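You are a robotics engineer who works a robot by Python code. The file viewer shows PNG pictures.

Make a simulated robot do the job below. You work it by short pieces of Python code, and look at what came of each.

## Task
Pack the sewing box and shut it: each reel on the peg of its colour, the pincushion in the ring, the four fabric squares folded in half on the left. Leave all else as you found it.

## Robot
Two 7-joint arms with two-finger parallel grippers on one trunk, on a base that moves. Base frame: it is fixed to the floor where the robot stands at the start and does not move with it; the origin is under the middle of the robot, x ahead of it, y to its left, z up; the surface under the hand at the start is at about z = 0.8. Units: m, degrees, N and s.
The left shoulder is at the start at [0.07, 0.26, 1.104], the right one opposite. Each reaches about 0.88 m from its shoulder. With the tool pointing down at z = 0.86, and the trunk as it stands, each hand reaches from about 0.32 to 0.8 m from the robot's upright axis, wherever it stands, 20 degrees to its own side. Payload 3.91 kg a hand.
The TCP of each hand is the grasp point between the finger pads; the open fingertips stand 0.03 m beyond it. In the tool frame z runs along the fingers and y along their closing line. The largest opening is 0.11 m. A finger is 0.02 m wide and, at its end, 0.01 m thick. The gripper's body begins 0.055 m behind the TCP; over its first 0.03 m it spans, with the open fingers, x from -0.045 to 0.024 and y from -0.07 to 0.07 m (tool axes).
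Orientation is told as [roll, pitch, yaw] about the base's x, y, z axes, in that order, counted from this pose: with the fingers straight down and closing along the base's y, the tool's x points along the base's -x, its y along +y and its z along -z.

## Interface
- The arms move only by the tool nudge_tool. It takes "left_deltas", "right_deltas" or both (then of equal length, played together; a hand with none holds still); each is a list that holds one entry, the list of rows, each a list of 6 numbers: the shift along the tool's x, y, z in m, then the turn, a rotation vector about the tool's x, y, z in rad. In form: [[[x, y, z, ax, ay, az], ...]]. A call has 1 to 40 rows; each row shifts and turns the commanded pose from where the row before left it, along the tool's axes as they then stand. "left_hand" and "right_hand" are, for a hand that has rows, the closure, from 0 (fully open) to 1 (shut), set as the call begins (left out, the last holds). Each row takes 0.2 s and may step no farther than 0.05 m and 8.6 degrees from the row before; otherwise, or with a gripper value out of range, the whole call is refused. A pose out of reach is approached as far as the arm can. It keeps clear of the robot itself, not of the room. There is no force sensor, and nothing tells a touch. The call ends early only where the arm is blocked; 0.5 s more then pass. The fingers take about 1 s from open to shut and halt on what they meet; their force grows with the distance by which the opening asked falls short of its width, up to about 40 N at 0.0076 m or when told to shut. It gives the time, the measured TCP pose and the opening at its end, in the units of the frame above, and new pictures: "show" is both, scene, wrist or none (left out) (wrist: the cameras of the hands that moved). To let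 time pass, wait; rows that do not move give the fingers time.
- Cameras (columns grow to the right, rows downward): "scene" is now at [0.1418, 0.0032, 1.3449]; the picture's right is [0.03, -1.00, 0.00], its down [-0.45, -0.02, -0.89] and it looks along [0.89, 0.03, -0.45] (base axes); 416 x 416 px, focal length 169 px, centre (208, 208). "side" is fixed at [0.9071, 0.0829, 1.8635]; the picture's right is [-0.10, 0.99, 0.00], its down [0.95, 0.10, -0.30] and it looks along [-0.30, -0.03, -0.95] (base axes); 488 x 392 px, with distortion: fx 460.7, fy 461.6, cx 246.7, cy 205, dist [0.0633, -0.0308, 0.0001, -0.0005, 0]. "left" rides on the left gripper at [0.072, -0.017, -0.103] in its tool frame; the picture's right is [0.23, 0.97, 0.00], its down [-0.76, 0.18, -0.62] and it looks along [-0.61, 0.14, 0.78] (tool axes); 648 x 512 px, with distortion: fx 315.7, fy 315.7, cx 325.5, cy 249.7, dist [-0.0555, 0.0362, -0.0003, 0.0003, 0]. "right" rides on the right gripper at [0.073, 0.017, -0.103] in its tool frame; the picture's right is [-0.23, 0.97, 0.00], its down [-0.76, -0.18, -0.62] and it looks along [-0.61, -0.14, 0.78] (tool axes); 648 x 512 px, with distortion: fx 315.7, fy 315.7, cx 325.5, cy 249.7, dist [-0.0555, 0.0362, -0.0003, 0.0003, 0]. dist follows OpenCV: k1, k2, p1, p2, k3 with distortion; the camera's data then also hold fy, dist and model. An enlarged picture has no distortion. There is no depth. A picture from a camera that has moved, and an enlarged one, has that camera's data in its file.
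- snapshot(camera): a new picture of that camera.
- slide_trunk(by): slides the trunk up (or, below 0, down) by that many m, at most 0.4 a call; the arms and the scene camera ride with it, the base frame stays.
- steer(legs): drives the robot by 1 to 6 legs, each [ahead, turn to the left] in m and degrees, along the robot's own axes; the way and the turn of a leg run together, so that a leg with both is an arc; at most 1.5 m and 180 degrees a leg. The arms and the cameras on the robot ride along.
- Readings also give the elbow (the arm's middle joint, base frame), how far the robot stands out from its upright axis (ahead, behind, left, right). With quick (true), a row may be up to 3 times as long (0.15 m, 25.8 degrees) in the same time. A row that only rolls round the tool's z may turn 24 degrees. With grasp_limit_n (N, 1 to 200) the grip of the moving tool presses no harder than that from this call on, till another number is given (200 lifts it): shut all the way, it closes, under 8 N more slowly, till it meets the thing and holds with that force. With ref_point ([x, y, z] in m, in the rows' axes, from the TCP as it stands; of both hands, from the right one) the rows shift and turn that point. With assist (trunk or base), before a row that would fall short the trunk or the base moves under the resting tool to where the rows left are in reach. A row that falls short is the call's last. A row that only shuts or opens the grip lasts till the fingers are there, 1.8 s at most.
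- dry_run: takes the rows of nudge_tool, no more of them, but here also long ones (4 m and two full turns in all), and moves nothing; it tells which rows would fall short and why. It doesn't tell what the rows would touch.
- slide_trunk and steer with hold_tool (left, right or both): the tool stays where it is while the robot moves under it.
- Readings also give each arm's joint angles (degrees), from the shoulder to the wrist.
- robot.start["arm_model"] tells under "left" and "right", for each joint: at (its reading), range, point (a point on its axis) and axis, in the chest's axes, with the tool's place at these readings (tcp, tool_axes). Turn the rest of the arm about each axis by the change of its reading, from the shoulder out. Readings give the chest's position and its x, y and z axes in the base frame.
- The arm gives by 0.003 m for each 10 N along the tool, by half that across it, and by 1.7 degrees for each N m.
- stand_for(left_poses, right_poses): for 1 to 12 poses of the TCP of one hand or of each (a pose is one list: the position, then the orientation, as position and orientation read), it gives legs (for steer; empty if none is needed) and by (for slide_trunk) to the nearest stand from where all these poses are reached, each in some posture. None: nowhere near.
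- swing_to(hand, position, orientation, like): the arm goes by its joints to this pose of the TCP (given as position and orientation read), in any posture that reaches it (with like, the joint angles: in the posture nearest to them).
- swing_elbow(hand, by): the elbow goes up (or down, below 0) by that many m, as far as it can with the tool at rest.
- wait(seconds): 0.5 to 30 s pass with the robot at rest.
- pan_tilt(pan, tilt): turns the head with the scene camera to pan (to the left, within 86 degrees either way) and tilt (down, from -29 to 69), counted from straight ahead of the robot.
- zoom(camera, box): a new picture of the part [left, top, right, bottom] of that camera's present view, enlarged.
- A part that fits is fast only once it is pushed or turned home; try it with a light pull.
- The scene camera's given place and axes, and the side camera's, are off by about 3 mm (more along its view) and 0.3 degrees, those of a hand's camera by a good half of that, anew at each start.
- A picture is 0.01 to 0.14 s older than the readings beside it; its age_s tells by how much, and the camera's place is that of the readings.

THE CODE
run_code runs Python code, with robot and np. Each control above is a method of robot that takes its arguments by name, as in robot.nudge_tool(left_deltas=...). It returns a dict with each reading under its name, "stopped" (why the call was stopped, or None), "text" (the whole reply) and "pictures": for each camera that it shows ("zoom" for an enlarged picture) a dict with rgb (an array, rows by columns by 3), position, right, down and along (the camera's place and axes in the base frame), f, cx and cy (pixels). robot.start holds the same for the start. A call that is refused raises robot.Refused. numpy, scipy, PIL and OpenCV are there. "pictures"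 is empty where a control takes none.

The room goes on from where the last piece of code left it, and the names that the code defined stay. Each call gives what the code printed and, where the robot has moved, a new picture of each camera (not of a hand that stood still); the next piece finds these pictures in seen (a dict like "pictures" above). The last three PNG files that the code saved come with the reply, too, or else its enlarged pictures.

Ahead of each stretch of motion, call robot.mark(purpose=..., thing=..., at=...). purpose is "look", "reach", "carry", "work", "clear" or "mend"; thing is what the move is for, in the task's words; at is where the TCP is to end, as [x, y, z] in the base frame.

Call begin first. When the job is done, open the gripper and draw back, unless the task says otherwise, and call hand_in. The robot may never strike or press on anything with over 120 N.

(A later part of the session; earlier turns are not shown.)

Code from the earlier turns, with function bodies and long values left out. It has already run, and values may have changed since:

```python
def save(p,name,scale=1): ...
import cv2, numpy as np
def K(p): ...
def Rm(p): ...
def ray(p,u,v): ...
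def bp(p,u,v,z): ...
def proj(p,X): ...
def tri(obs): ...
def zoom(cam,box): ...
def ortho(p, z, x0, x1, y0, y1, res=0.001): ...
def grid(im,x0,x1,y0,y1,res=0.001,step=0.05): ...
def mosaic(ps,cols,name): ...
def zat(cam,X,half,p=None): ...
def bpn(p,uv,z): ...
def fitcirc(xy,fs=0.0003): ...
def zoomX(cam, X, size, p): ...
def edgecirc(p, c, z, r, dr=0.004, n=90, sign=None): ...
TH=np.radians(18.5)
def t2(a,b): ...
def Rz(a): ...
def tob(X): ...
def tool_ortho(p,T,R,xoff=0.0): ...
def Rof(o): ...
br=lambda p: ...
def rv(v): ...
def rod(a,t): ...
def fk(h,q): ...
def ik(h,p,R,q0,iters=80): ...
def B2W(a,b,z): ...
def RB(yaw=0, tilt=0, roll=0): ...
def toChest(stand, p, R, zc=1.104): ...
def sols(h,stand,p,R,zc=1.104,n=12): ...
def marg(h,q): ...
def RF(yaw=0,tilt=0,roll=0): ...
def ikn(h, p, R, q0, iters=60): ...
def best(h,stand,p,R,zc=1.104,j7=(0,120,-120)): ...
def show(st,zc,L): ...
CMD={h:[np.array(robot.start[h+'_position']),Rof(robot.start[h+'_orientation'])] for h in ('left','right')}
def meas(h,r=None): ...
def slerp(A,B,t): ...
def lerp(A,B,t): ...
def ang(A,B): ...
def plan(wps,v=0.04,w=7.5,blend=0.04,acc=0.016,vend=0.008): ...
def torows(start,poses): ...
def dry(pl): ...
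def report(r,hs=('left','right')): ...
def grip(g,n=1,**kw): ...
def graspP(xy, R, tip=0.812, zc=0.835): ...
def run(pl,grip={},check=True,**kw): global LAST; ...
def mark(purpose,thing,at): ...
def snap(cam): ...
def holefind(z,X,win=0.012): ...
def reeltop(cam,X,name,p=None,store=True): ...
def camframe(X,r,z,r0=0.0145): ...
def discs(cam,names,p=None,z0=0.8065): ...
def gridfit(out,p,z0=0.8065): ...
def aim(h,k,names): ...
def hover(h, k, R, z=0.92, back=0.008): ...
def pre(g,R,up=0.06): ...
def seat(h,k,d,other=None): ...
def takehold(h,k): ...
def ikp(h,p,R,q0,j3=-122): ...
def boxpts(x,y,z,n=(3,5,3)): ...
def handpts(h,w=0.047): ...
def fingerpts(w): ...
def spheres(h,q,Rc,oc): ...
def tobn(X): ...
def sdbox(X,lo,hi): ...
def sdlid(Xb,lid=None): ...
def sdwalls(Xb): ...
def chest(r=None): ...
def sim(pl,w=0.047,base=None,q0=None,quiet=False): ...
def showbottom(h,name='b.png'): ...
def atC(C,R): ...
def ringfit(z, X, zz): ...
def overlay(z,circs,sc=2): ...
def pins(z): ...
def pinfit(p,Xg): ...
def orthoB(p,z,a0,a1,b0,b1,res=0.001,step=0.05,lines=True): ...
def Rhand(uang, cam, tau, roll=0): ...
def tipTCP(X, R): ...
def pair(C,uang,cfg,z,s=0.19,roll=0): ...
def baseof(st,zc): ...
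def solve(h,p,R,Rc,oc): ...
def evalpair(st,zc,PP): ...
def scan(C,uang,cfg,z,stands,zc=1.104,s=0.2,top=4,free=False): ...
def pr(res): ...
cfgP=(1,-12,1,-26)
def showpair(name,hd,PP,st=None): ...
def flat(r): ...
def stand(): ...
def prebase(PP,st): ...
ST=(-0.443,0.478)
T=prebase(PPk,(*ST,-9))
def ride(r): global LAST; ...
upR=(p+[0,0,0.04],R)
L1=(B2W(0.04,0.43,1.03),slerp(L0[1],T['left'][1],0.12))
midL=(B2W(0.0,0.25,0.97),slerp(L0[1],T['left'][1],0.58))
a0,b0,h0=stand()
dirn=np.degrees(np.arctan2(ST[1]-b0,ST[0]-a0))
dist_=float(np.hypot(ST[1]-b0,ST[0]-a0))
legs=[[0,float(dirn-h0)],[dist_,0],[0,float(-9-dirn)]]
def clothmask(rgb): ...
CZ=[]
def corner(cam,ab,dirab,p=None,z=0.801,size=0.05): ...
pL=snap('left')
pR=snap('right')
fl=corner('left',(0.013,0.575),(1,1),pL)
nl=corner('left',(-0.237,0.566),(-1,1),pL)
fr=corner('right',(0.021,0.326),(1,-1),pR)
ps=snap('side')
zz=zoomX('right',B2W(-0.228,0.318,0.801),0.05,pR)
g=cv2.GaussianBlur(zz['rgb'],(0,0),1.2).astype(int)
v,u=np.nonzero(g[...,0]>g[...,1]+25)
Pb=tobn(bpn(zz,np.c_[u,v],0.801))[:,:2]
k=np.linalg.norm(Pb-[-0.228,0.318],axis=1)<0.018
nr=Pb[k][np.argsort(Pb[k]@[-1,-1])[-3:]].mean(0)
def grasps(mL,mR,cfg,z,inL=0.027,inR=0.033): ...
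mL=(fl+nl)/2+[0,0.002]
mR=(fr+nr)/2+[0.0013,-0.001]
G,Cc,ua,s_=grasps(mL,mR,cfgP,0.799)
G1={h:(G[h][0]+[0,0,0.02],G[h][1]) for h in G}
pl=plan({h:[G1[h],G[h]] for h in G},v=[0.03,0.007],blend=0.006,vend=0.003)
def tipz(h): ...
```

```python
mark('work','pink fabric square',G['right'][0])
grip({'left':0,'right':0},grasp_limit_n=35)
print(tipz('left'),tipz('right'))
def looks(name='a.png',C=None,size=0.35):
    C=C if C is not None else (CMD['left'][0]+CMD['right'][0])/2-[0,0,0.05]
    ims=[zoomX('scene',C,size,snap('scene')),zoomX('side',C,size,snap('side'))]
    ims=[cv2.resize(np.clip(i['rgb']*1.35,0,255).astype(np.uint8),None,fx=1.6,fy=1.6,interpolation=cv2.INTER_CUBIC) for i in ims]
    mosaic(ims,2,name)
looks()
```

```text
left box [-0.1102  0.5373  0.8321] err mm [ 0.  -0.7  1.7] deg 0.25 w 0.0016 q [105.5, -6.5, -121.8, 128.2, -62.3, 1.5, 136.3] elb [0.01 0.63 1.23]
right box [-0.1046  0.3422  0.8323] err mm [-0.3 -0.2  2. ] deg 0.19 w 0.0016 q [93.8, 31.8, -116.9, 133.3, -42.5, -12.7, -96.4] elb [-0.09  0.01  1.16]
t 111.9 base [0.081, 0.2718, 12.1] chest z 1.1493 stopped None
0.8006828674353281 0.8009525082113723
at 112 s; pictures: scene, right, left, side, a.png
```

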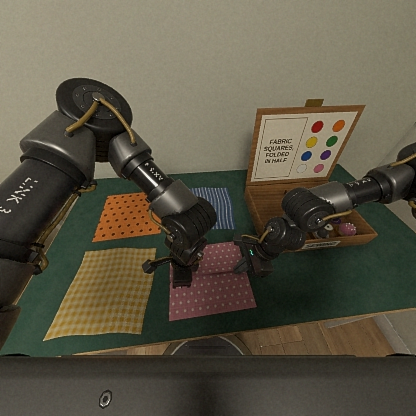

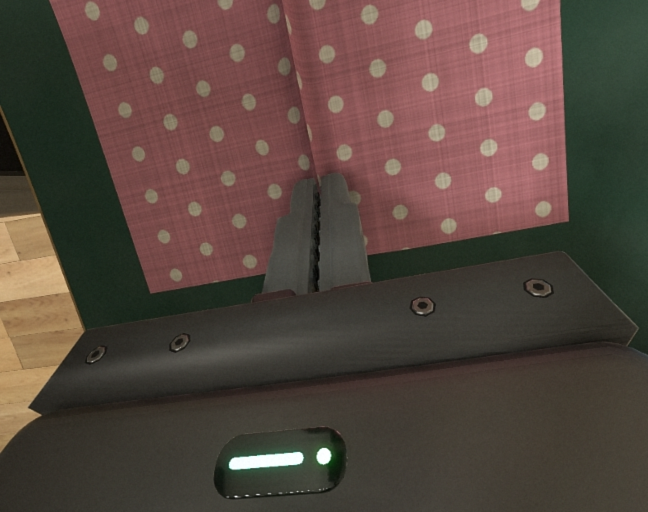

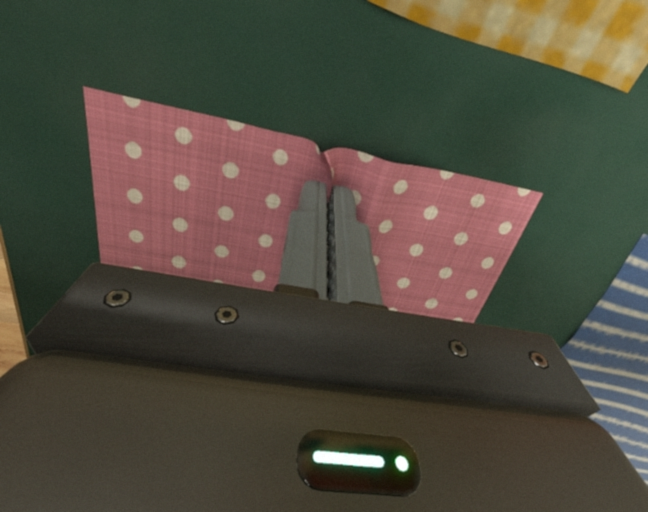

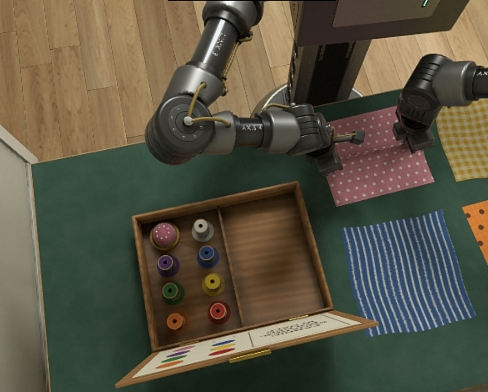

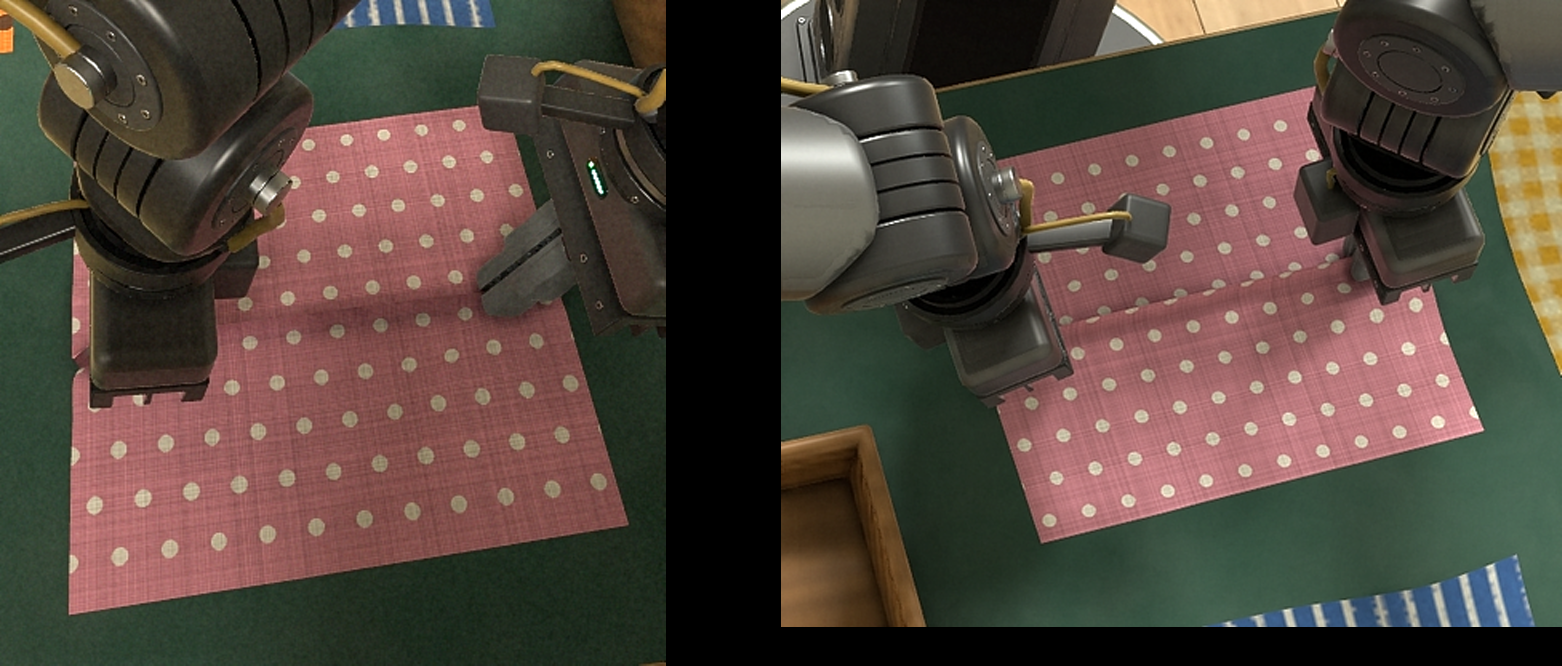

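```python
def chaikin(Kk,n=3):
    Kk=np.array(Kk,float)
    for _ in range(n):
        if len(Kk)<3: break
        out=[Kk[0]]
        for i in range(len(Kk)-1):
            if i>0: out.append(0.75*Kk[i]+0.25*Kk[i+1])
            if i<len(Kk)-2: out.append(0.25*Kk[i]+0.75*Kk[i+1])
        out.append(Kk[-1]);Kk=np.array(out)
    return Kk
def keypair(k): return pair(k[:2],k[3],(1,k[4],1,k[5]),k[2],k[6],k[7])
def pairplan(keys,vend=0.005,acc=0.012):
    # key: a,b,tip z,u,tilt left,tilt right,spacing,roll,speed ; the first key is where the hands are
    Kk=chaikin(keys);D=[]
    for i in range(len(Kk)-1):
        n=max(1,int(max(np.linalg.norm(Kk[i+1,:3]-Kk[i,:3])/0.02,abs(Kk[i+1,3]-Kk[i,3])/4)+0.999))
        D+=[Kk[i]+(Kk[i+1]-Kk[i])*t for t in np.linspace(0,1,n+1)[1:]]
    PP=[keypair(k) for k in D]
    return plan({h:[p[h] for p in PP] for h in('left','right')},v=[k[8] for k in D],blend=0.002,vend=vend,acc=acc)
def turned(k,dh,st=None):
    st=st or stand();k=list(k);c,s=np.cos(np.radians(dh)),np.sin(np.radians(dh));x,y=k[0]-st[0],k[1]-st[1]
    k[0],k[1],k[3]=st[0]+c*x-s*y,st[1]+s*x+c*y,k[3]+dh;return k
HB=-46
sp=s_
KA=[0.097,0.295,0.95,0,-24,-30,sp,0,0.03]
kc=turned(KA,stand()[2]-HB);print(kc)
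K0=[*Cc,0.799,ua,-12,-26,sp,0,0.015]
keys=[K0,[*Cc,0.87,ua,-12,-26,sp,0,0.025],[*Cc,0.955,ua,-12,-26,sp,0,0.035],kc]
pl=pairplan(keys);s2,q2=sim(pl,w=0.002);dry(pl)
# the lay-in, as it would run from the turned base
KE=[0.099,0.082,0.822,0,-24,-30,sp,0,0.012]
for k in (KA,[0.098,0.2,0.9,0,-24,-30,sp,0,0.02],KE): showpair('box',HB,keypair(k),stand()[:2])
o=sim({h:[keypair(KE)[h]] for h in CMD},w=0.012,base=baseof((*stand()[:2],HB),1.15),q0=q2)
# sweep of the turn
for hd in np.linspace(stand()[2],HB,5): 
    o=evalpair((*stand()[:2],hd),1.15,keypair(turned(KA,hd-HB)));print(round(hd),o['lid'],o['arms'])
```

```text
[np.float64(0.09473589736097494), np.float64(0.68285165664533), 0.95, np.float64(39.64597975276661), -24, -30, np.float64(0.18887893716052834), 0, 0.03]
18 rows {'left lid': (0.372, 9), 'left body-wall': (0.223, 0), 'left finger-wall': (0.278, 0), 'left body z': (0.888, 0), 'left margin': (4.487, 14), 'right lid': (0.275, 0), 'right body-wall': (0.031, 0), 'right finger-wall': (0.078, 0), 'right body z': (0.873, 0), 'right margin': (0.806, 17), 'arms': (0.027, 17)} {'left': array([ 119.,   30., -122.,  106.,  -79.,   -2.,   27.]), 'right': array([ 133.,  -22., -122.,  103.,  -30.,   -1.,   -7.])}
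dry {'left': 18, 'right': 18} every row is in reach
box -46 {'ql': [119, 30, -122, 106, -79, -2, 27], 'ml': 5.0, 'qr': [133, -22, -122, 103, -30, -1, -7], 'mr': 1.0, 'arms': 0.027, 'lid': 0.064, 'wall': 0.148, 'score': 0.003}
box -46 {'ql': [109, 16, -122, 85, -74, -1, 22], 'ml': 10.0, 'qr': [116, -9, -122, 101, -37, -8, -25], 'mr': 14.0, 'arms': 0.027, 'lid': 0.035, 'wall': 0.099, 'score': 0.025}
box -46 {'ql': [92, -6, -122, 34, -72, 3, 0], 'ml': 12.0, 'qr': [100, 4, -122, 91, -36, -10, -50], 'mr': 25.0, 'arms': 0.019, 'lid': 0.023, 'wall': 0.029, 'score': 0.019}
1 rows {'left lid': (0.023, 0), 'left body-wall': (0.059, 0), 'left finger-wall': (0.017, 0), 'left body z': (0.885, 0), 'left margin': (11.989, 0), 'right lid': (0.227, 0), 'right body-wall': (0.029, 0), 'right finger-wall': (0.016, 0), 'right body z': (0.878, 0), 'right margin': (20.772, 0), 'arms': (0.019, 0)} {'left': array([  92.,   -6., -122.,   34.,  -72.,    3.,   -0.]), 'right': array([ 103.,    3., -126.,   91.,  -32.,   -9.,  -47.])}
-6 0.381 0.027
-16 0.311 0.027
-26 0.212 0.027
-36 0.112 0.027
-46 0.064 0.027
at 112 s; pictures: scene, side
```

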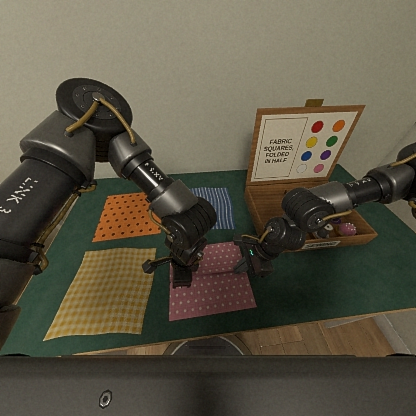

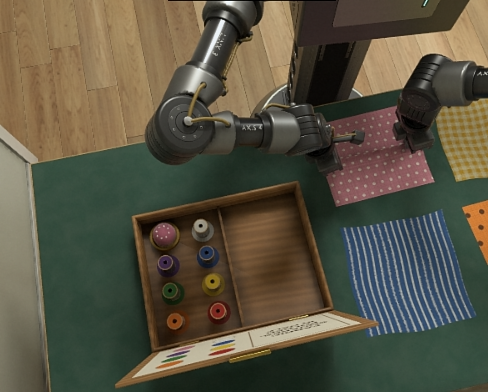

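```python
KA=[0.097,0.28,0.95,0,-24,-30,sp,0,0.03]
kc=turned(KA,stand()[2]-HB)
keys=[K0,[*Cc,0.87,ua,-12,-26,sp,0,0.025],[*Cc,0.955,ua,-12,-26,sp,0,0.035],kc]
pl=pairplan(keys)
mark('work','pink fabric square',keypair(kc)['right'][0])
run(pl)
looks(size=0.4)
```

```text
left box [0.168  0.7224 0.9812] err mm [ 0.8 -1.2 -0.3] deg 0.24 w 0.0016 q [124.2, 23.4, -133.2, 104.3, -68.1, 3.1, 29.3] elb [-0.02  0.83  1.33]
right box [0.019  0.6013 0.9804] err mm [-1.  -0.5 -0.6] deg 0.56 w 0.0016 q [116.0, -13.7, -104.5, 101.5, -54.9, -7.5, -18.6] elb [-0.06  0.3   1.3 ]
t 116.7 base [0.081, 0.2718, 12.1] chest z 1.1494 stopped None
at 117 s; pictures: scene, right, left, side, a.png
```

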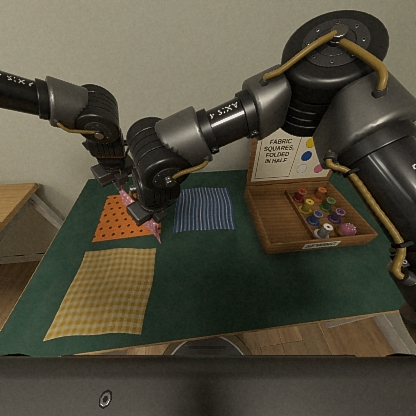

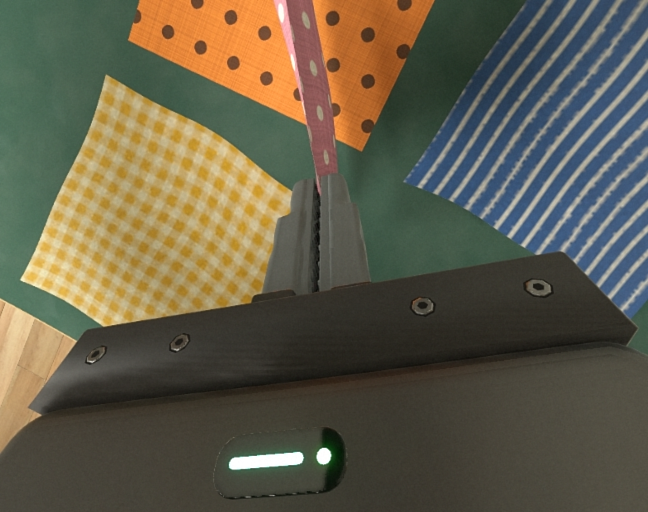

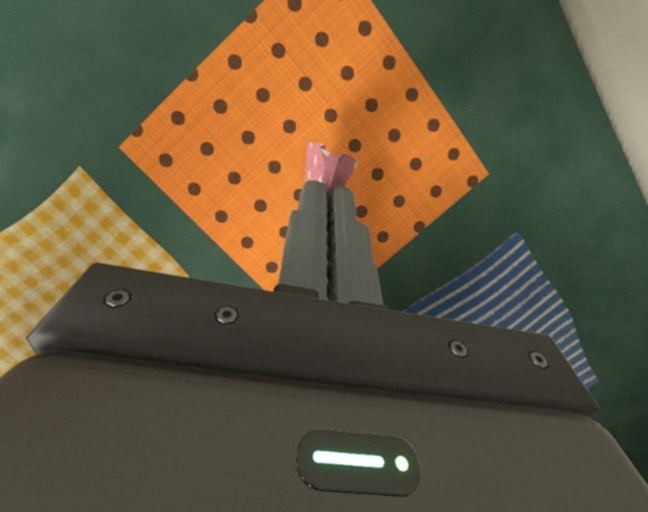

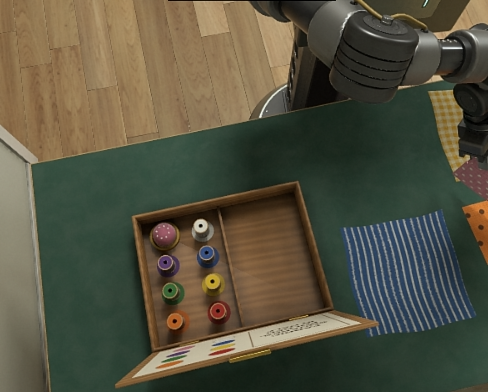

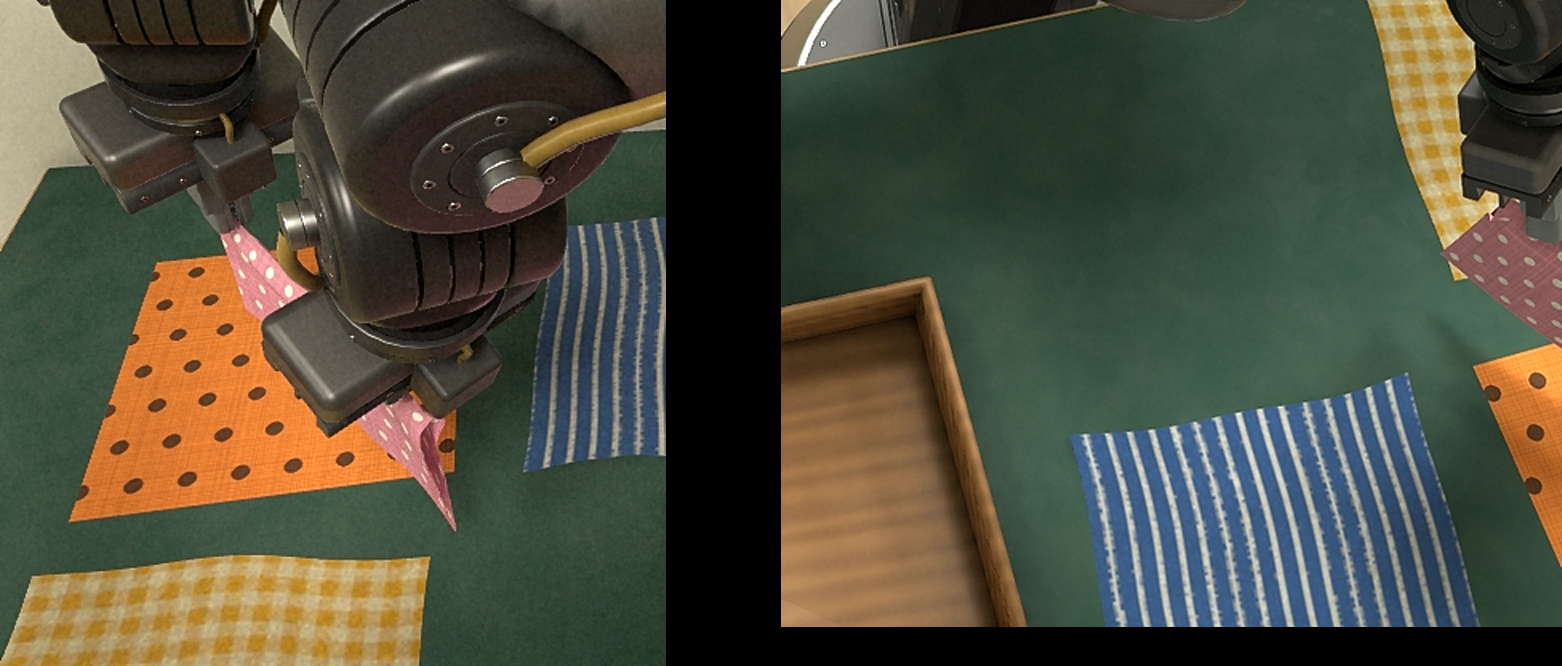

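```python
KEEP={'scene':snap('scene'),'left':snap('left'),'right':snap('right'),'side':snap('side')}
mark('carry','pink fabric square',keypair(KE)['right'][0])
dh=HB-stand()[2]
ride(robot.steer(legs=[[0,float(dh)]]))
def curkey(v=0.02):
    T={}
    for h in CMD:
        p,R=CMD[h];T[h]=tob(p+0.03*R[:,2]-[0,0,0.01*abs(R[2,0])])
    d=T['left']-T['right'];C=(T['left']+T['right'])/2;ua=np.degrees(np.arctan2(d[1],d[0]));u=Rz(TH+np.radians(ua))[:,0]
    tl=[-np.degrees(np.arctan2(CMD[h][1][:,2]@u,-CMD[h][1][2,2])) for h in('left','right')]
    return [C[0],C[1],C[2],ua,tl[0],tl[1],np.hypot(d[0],d[1]),0,v]
print(np.array(curkey()))
looks(size=0.4)
BC=(-0.1,0.3,-0.05,0.4)
mosaic([orthoB(snap('left'),0.86,*BC,res=0.0007),orthoB(snap('right'),0.86,*BC,res=0.0007)],2,'b.png')
```

```text
left box [0.1754 0.2697 0.9808] err mm [-0.4 -1.4 -0.7] deg 0.33 w 0.0016 q [124.3, 23.4, -133.1, 104.5, -68.3, 2.9, 29.0] elb [0.1  0.48 1.33]
right box [-0.0162  0.2739  0.9801] err mm [-0.8 -0.4 -0.9] deg 0.44 w 0.0016 q [116.6, -13.8, -105.1, 101.6, -54.2, -7.2, -17.9] elb [-0.27  0.1   1.3 ]
t 119.5 base [0.0803, 0.2726, -28.3] chest z 1.1482 stopped None
stand (np.float64(-0.4408387436714319), np.float64(0.48641640810954717), np.float64(-46.95132545576995))
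[  0.094    0.2722   0.95    -0.9457 -24.     -30.       0.1889   0.       0.02  ]
at 120 s; pictures: scene, right, left, side, a.png, b.png
```

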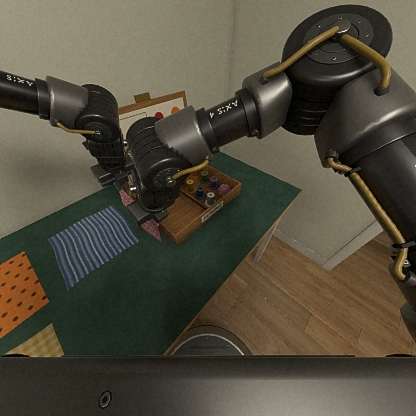

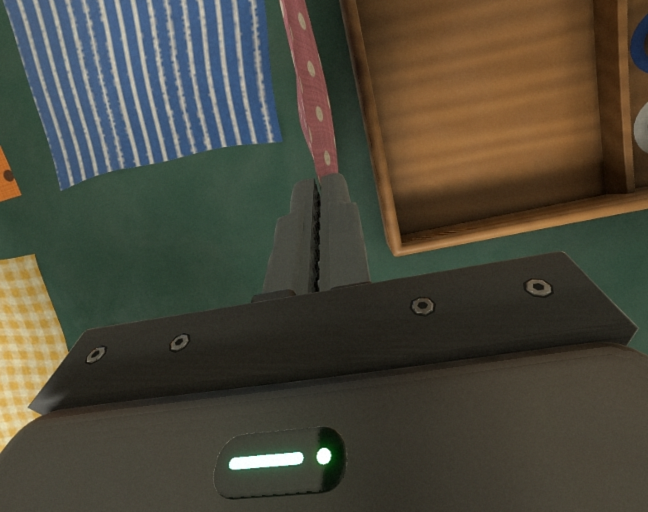

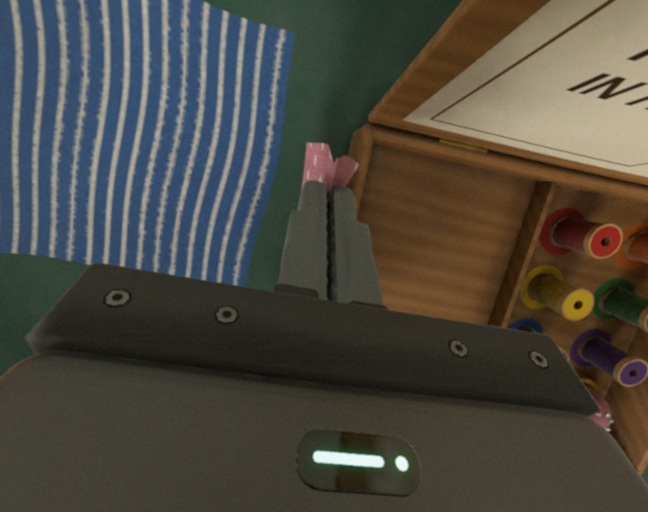

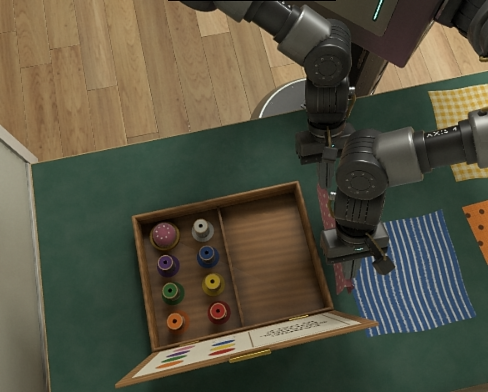

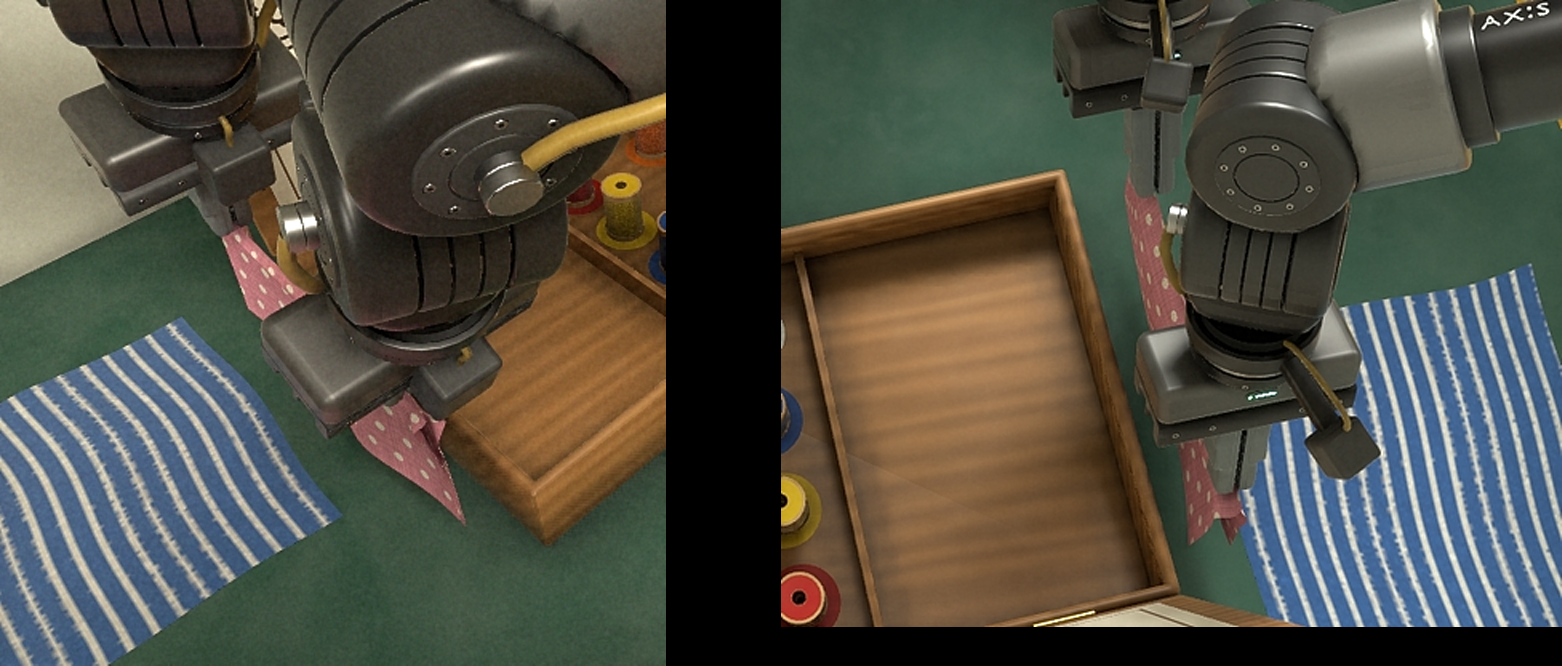

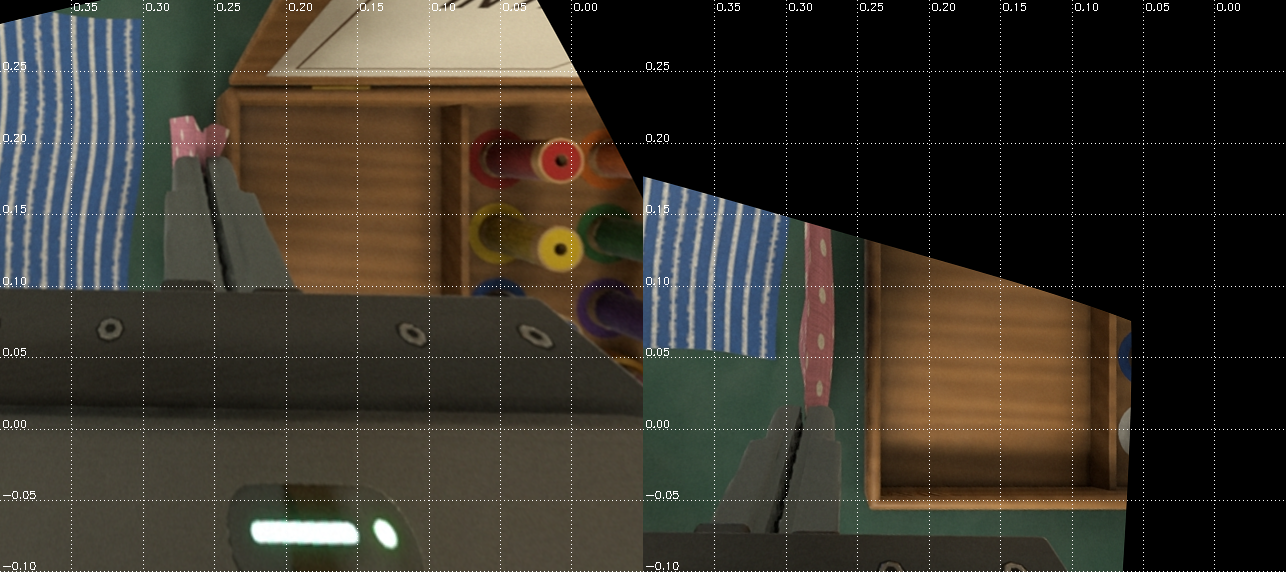

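```python
def layin(bf,zf,ac=0.096):
    k=curkey(0.025);s=k[6]
    keys=[k,[ac,0.225,0.92,0,-24,-30,s,0,0.025],[ac,0.165,0.885,0,-24,-30,s,0,0.02],[ac,0.12,0.85,0,-24,-30,s,0,0.014],[ac,bf+0.015,zf+0.008,0,-24,-30,s,0,0.012],[ac,bf,zf,0,-24,-30,s,0,0.008]]
    pl=pairplan(keys,vend=0.004);s2,q2=sim(pl,w=0.002)
    assert s2['left lid'][0]>0.015 and s2['right finger-wall'][0]>0.005 and s2['right body-wall'][0]>0.012
    return pl
pl=layin(0.08,0.814);dry(pl)
run(pl)
looks(C=B2W(0.095,0.14,0.82),size=0.35)
```

```text
15 rows {'left lid': (0.025, 14), 'left body-wall': (0.051, 14), 'left finger-wall': (0.02, 14), 'left body z': (0.877, 14), 'left margin': (6.196, 0), 'right lid': (0.228, 14), 'right body-wall': (0.022, 14), 'right finger-wall': (0.011, 14), 'right body z': (0.87, 14), 'right margin': (4.654, 0), 'arms': (0.02, 14)} {'left': array([  92.,   -4., -122.,   37.,  -72.,    2.,    2.]), 'right': array([  99.,    4., -122.,   90.,  -35.,  -10.,  -51.])}
dry {'left': 15, 'right': 15} every row is in reach
left box [0.1762 0.0792 0.844 ] err mm [-1.6 -1.4 -1.5] deg 0.51 w 0.0016 q [93.2, -5.0, -129.6, 40.7, -67.4, 7.6, 7.3] elb [0.01 0.3  1.16]
right box [-0.0152  0.0795  0.8445] err mm [-1.5 -1.  -0.5] deg 0.50 w 0.0016 q [98.9, 3.6, -122.2, 89.8, -35.8, -10.1, -50.9] elb [-0.32 -0.02  1.2 ]
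t 123.8 base [0.0803, 0.2726, -28.3] chest z 1.1533 stopped None
at 124 s; pictures: scene, right, left, side, a.png
```

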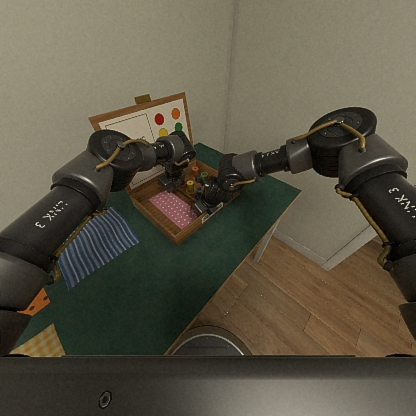

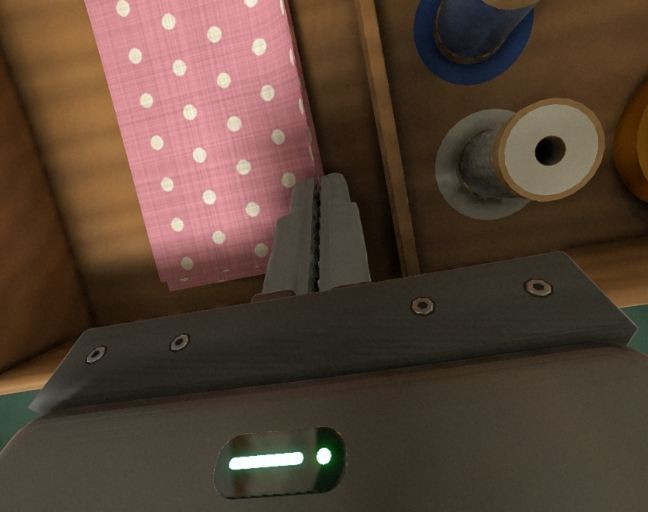

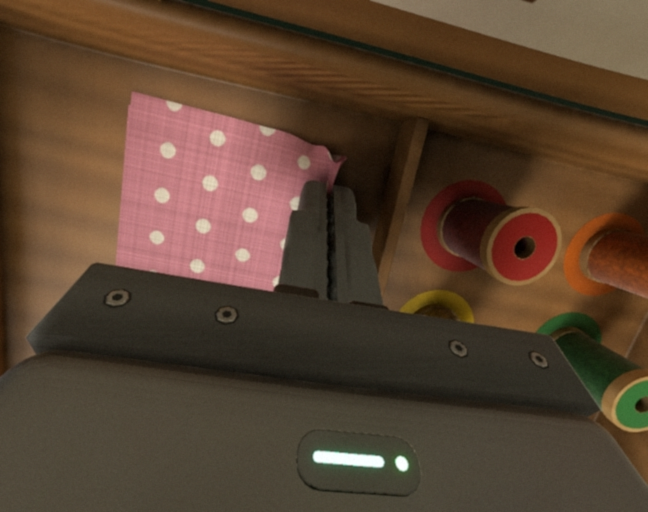

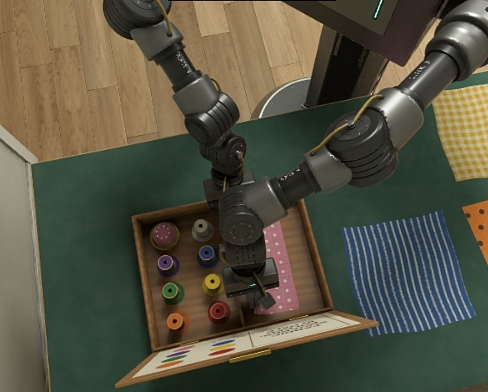

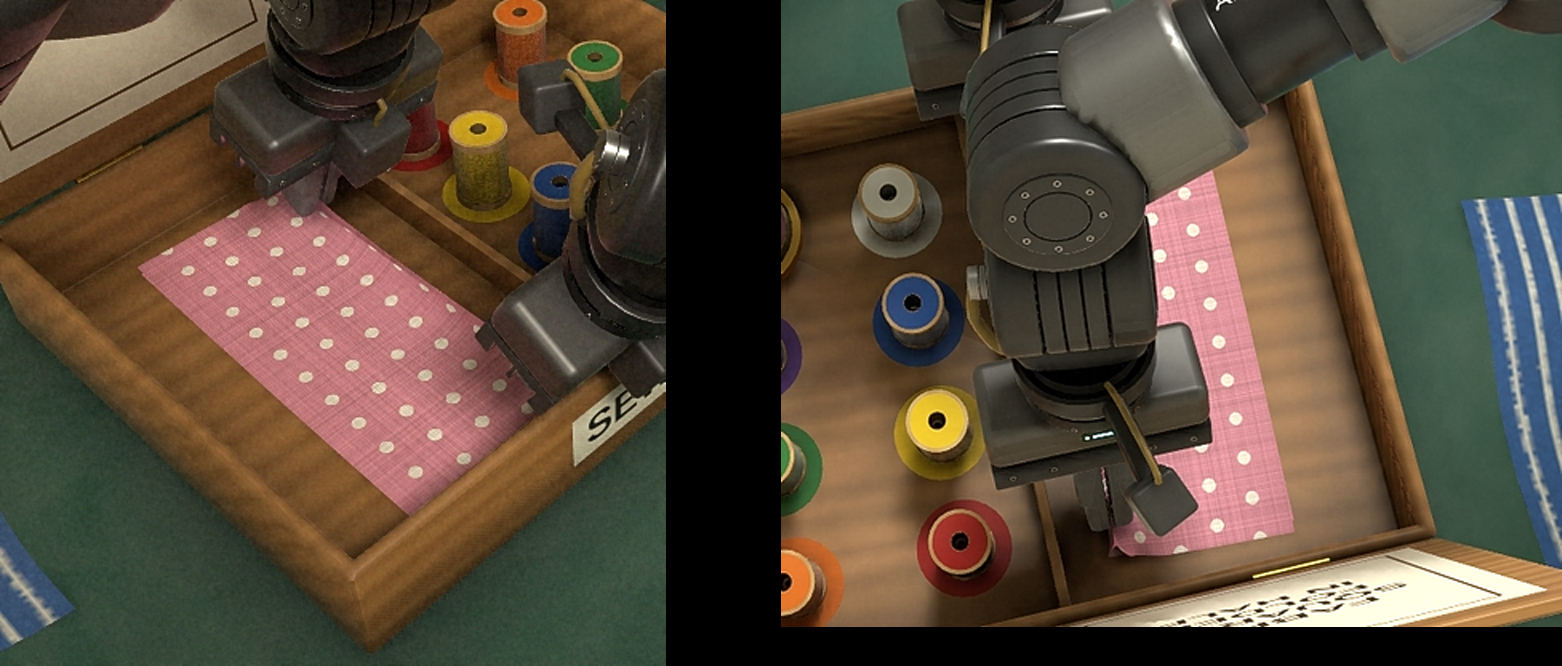

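```python
mark('clear','pink fabric square',CMD['right'][0]+[0,0,0.1])
grip({'left':0.022,'right':0.022})
mosaic([zoomX('left',CMD['left'][0]-[0,0,0.03],0.12,snap('left')),zoomX('right',CMD['right'][0]-[0,0,0.03],0.12,snap('right'))],2,'a.png')
BB=(-0.3,0.4,0.25,0.95)
mosaic([orthoB(KEEP[k],0.801,*BB) for k in ('scene','left','right')],3,'b.png')
```

```text
left box [0.1764 0.0789 0.8448] err mm [-1.4 -1.6 -0.7] deg 0.51 w 0.0216 q [93.3, -5.0, -129.7, 40.7, -67.4, 7.7, 7.2] elb [0.01 0.3  1.16]
right box [-0.0152  0.0793  0.8442] err mm [-1.5 -1.2 -0.8] deg 0.54 w 0.0216 q [98.9, 3.5, -122.2, 89.7, -35.8, -10.1, -50.9] elb [-0.32 -0.02  1.2 ]
t 124.5 base [0.0803, 0.2726, -28.3] chest z 1.1533 stopped None
at 125 s; pictures: scene, right, left, side, a.png
```

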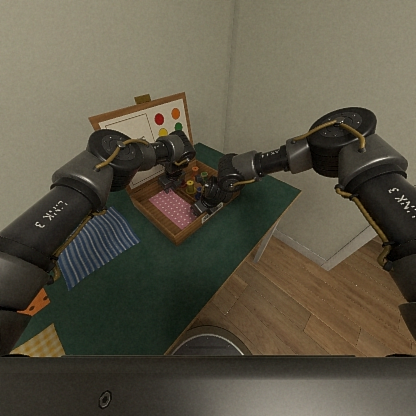

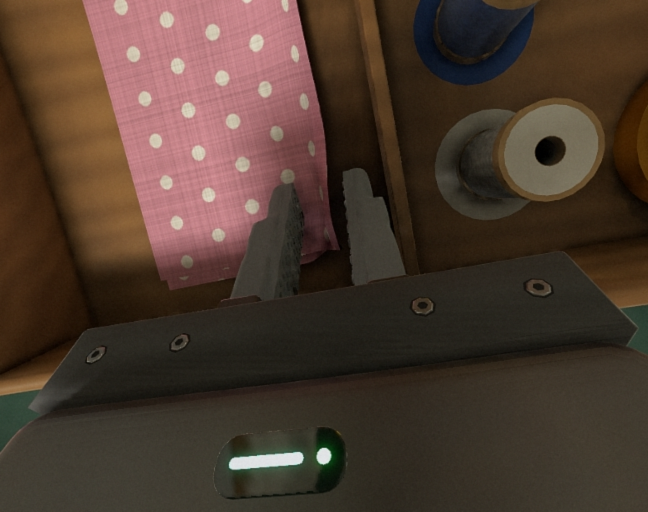

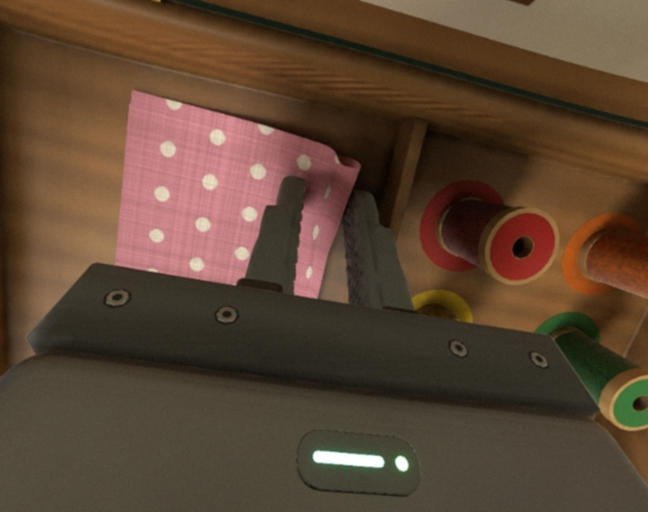

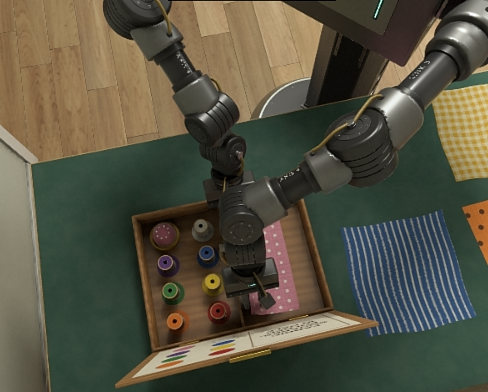

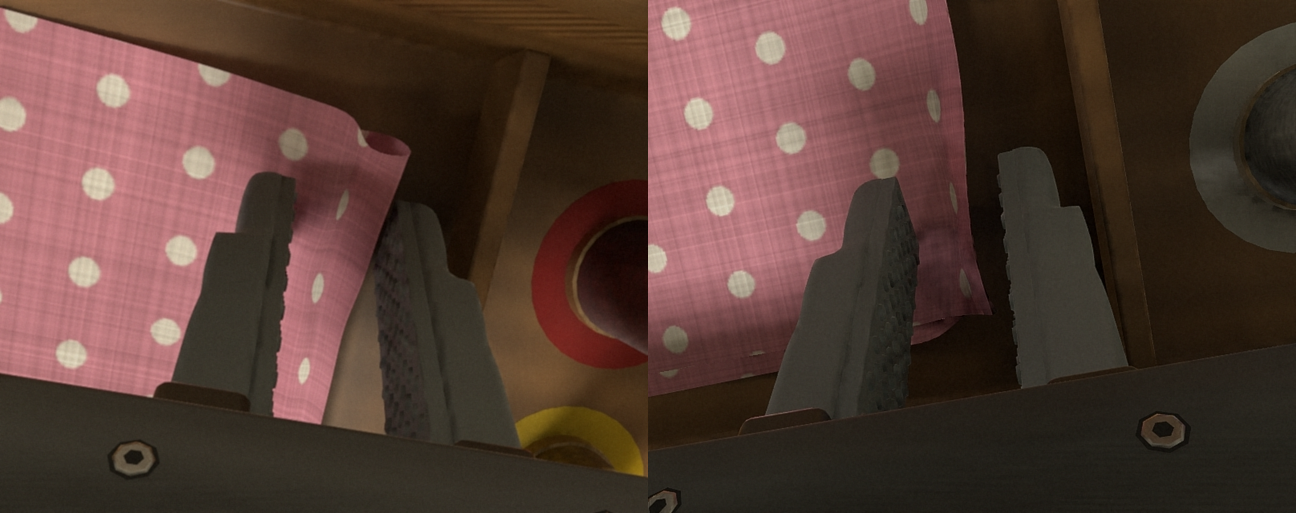

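```python
BB=(-0.3,0.4,0.25,0.95)
mosaic([orthoB(KEEP[k],0.801,*BB) for k in ('scene','left','right','side')],2,'c.png')
zs2=zoom('side',[320,195,488,346]);save(orthoB(zs2,0.801,0.03,0.36,0.27,0.6,res=0.0004,step=0.02),'a.png')
st=stand()
for hd in (-20,-15,-10):
    for z in (0.8,0.9,0.95): showpair('blue %.2f'%z,hd,pair((0.195,0.435),0,(1,-24,1,-30),z,0.189),st[:2])
```

```text
blue 0.80 -20 {'ql': [96, 12, -122, 70, -59, -8, -10], 'ml': 25.0, 'qr': [100, -20, -122, 87, -54, -18, -2], 'mr': 3.0, 'arms': 0.034, 'lid': 0.127, 'wall': 0.126, 'score': 0.007}
blue 0.90 -20 {'ql': [107, 13, -122, 75, -64, 0, -8], 'ml': 20.0, 'qr': [119, -21, -122, 93, -49, -6, 5], 'mr': 2.0, 'arms': 0.024, 'lid': 0.127, 'wall': 0.159, 'score': 0.005}
blue 0.95 -20 {'ql': [113, 13, -122, 75, -66, 4, -8], 'ml': 18.0, 'qr': [127, -20, -122, 94, -46, 1, 7], 'mr': 3.0, 'arms': 0.018, 'lid': 0.127, 'wall': 0.193, 'score': 0.007}
blue 0.80 -15 {'ql': [95, 4, -122, 61, -58, -4, -14], 'ml': 25.0, 'qr': [100, -15, -122, 92, -56, -21, 2], 'mr': 8.0, 'arms': 0.031, 'lid': 0.127, 'wall': 0.126, 'score': 0.02}
blue 0.90 -15 {'ql': [106, 5, -122, 66, -63, 3, -12], 'ml': 21.0, 'qr': [118, -16, -122, 98, -52, -8, 9], 'mr': 7.0, 'arms': 0.02, 'lid': 0.127, 'wall': 0.159, 'score': 0.018}
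blue 0.95 -15 {'ql': [111, 5, -122, 66, -65, 8, -12], 'ml': 19.0, 'qr': [126, -15, -122, 99, -49, -1, 10], 'mr': 8.0, 'arms': 0.013, 'lid': 0.127, 'wall': 0.193, 'score': 0.013}
blue 0.80 -10 {'ql': [93, -4, -122, 51, -57, 0, -19], 'ml': 19.0, 'qr': [100, -10, -122, 97, -59, -24, 7], 'mr': 13.0, 'arms': 0.021, 'lid': 0.126, 'wall': 0.126, 'score': 0.021}
blue 0.90 -10 {'ql': [104, -4, -122, 56, -62, 7, -16], 'ml': 19.0, 'qr': [117, -10, -122, 103, -55, -11, 12], 'mr': 13.0, 'arms': 0.015, 'lid': 0.127, 'wall': 0.159, 'score': 0.015}
blue 0.95 -10 {'ql': [109, -4, -122, 56, -64, 11, -17], 'ml': 19.0, 'qr': [126, -10, -122, 105, -52, -4, 13], 'mr': 13.0, 'arms': 0.009, 'lid': 0.127, 'wall': 0.193, 'score': 0.009}
at 125 s; pictures: c.png, a.png
```

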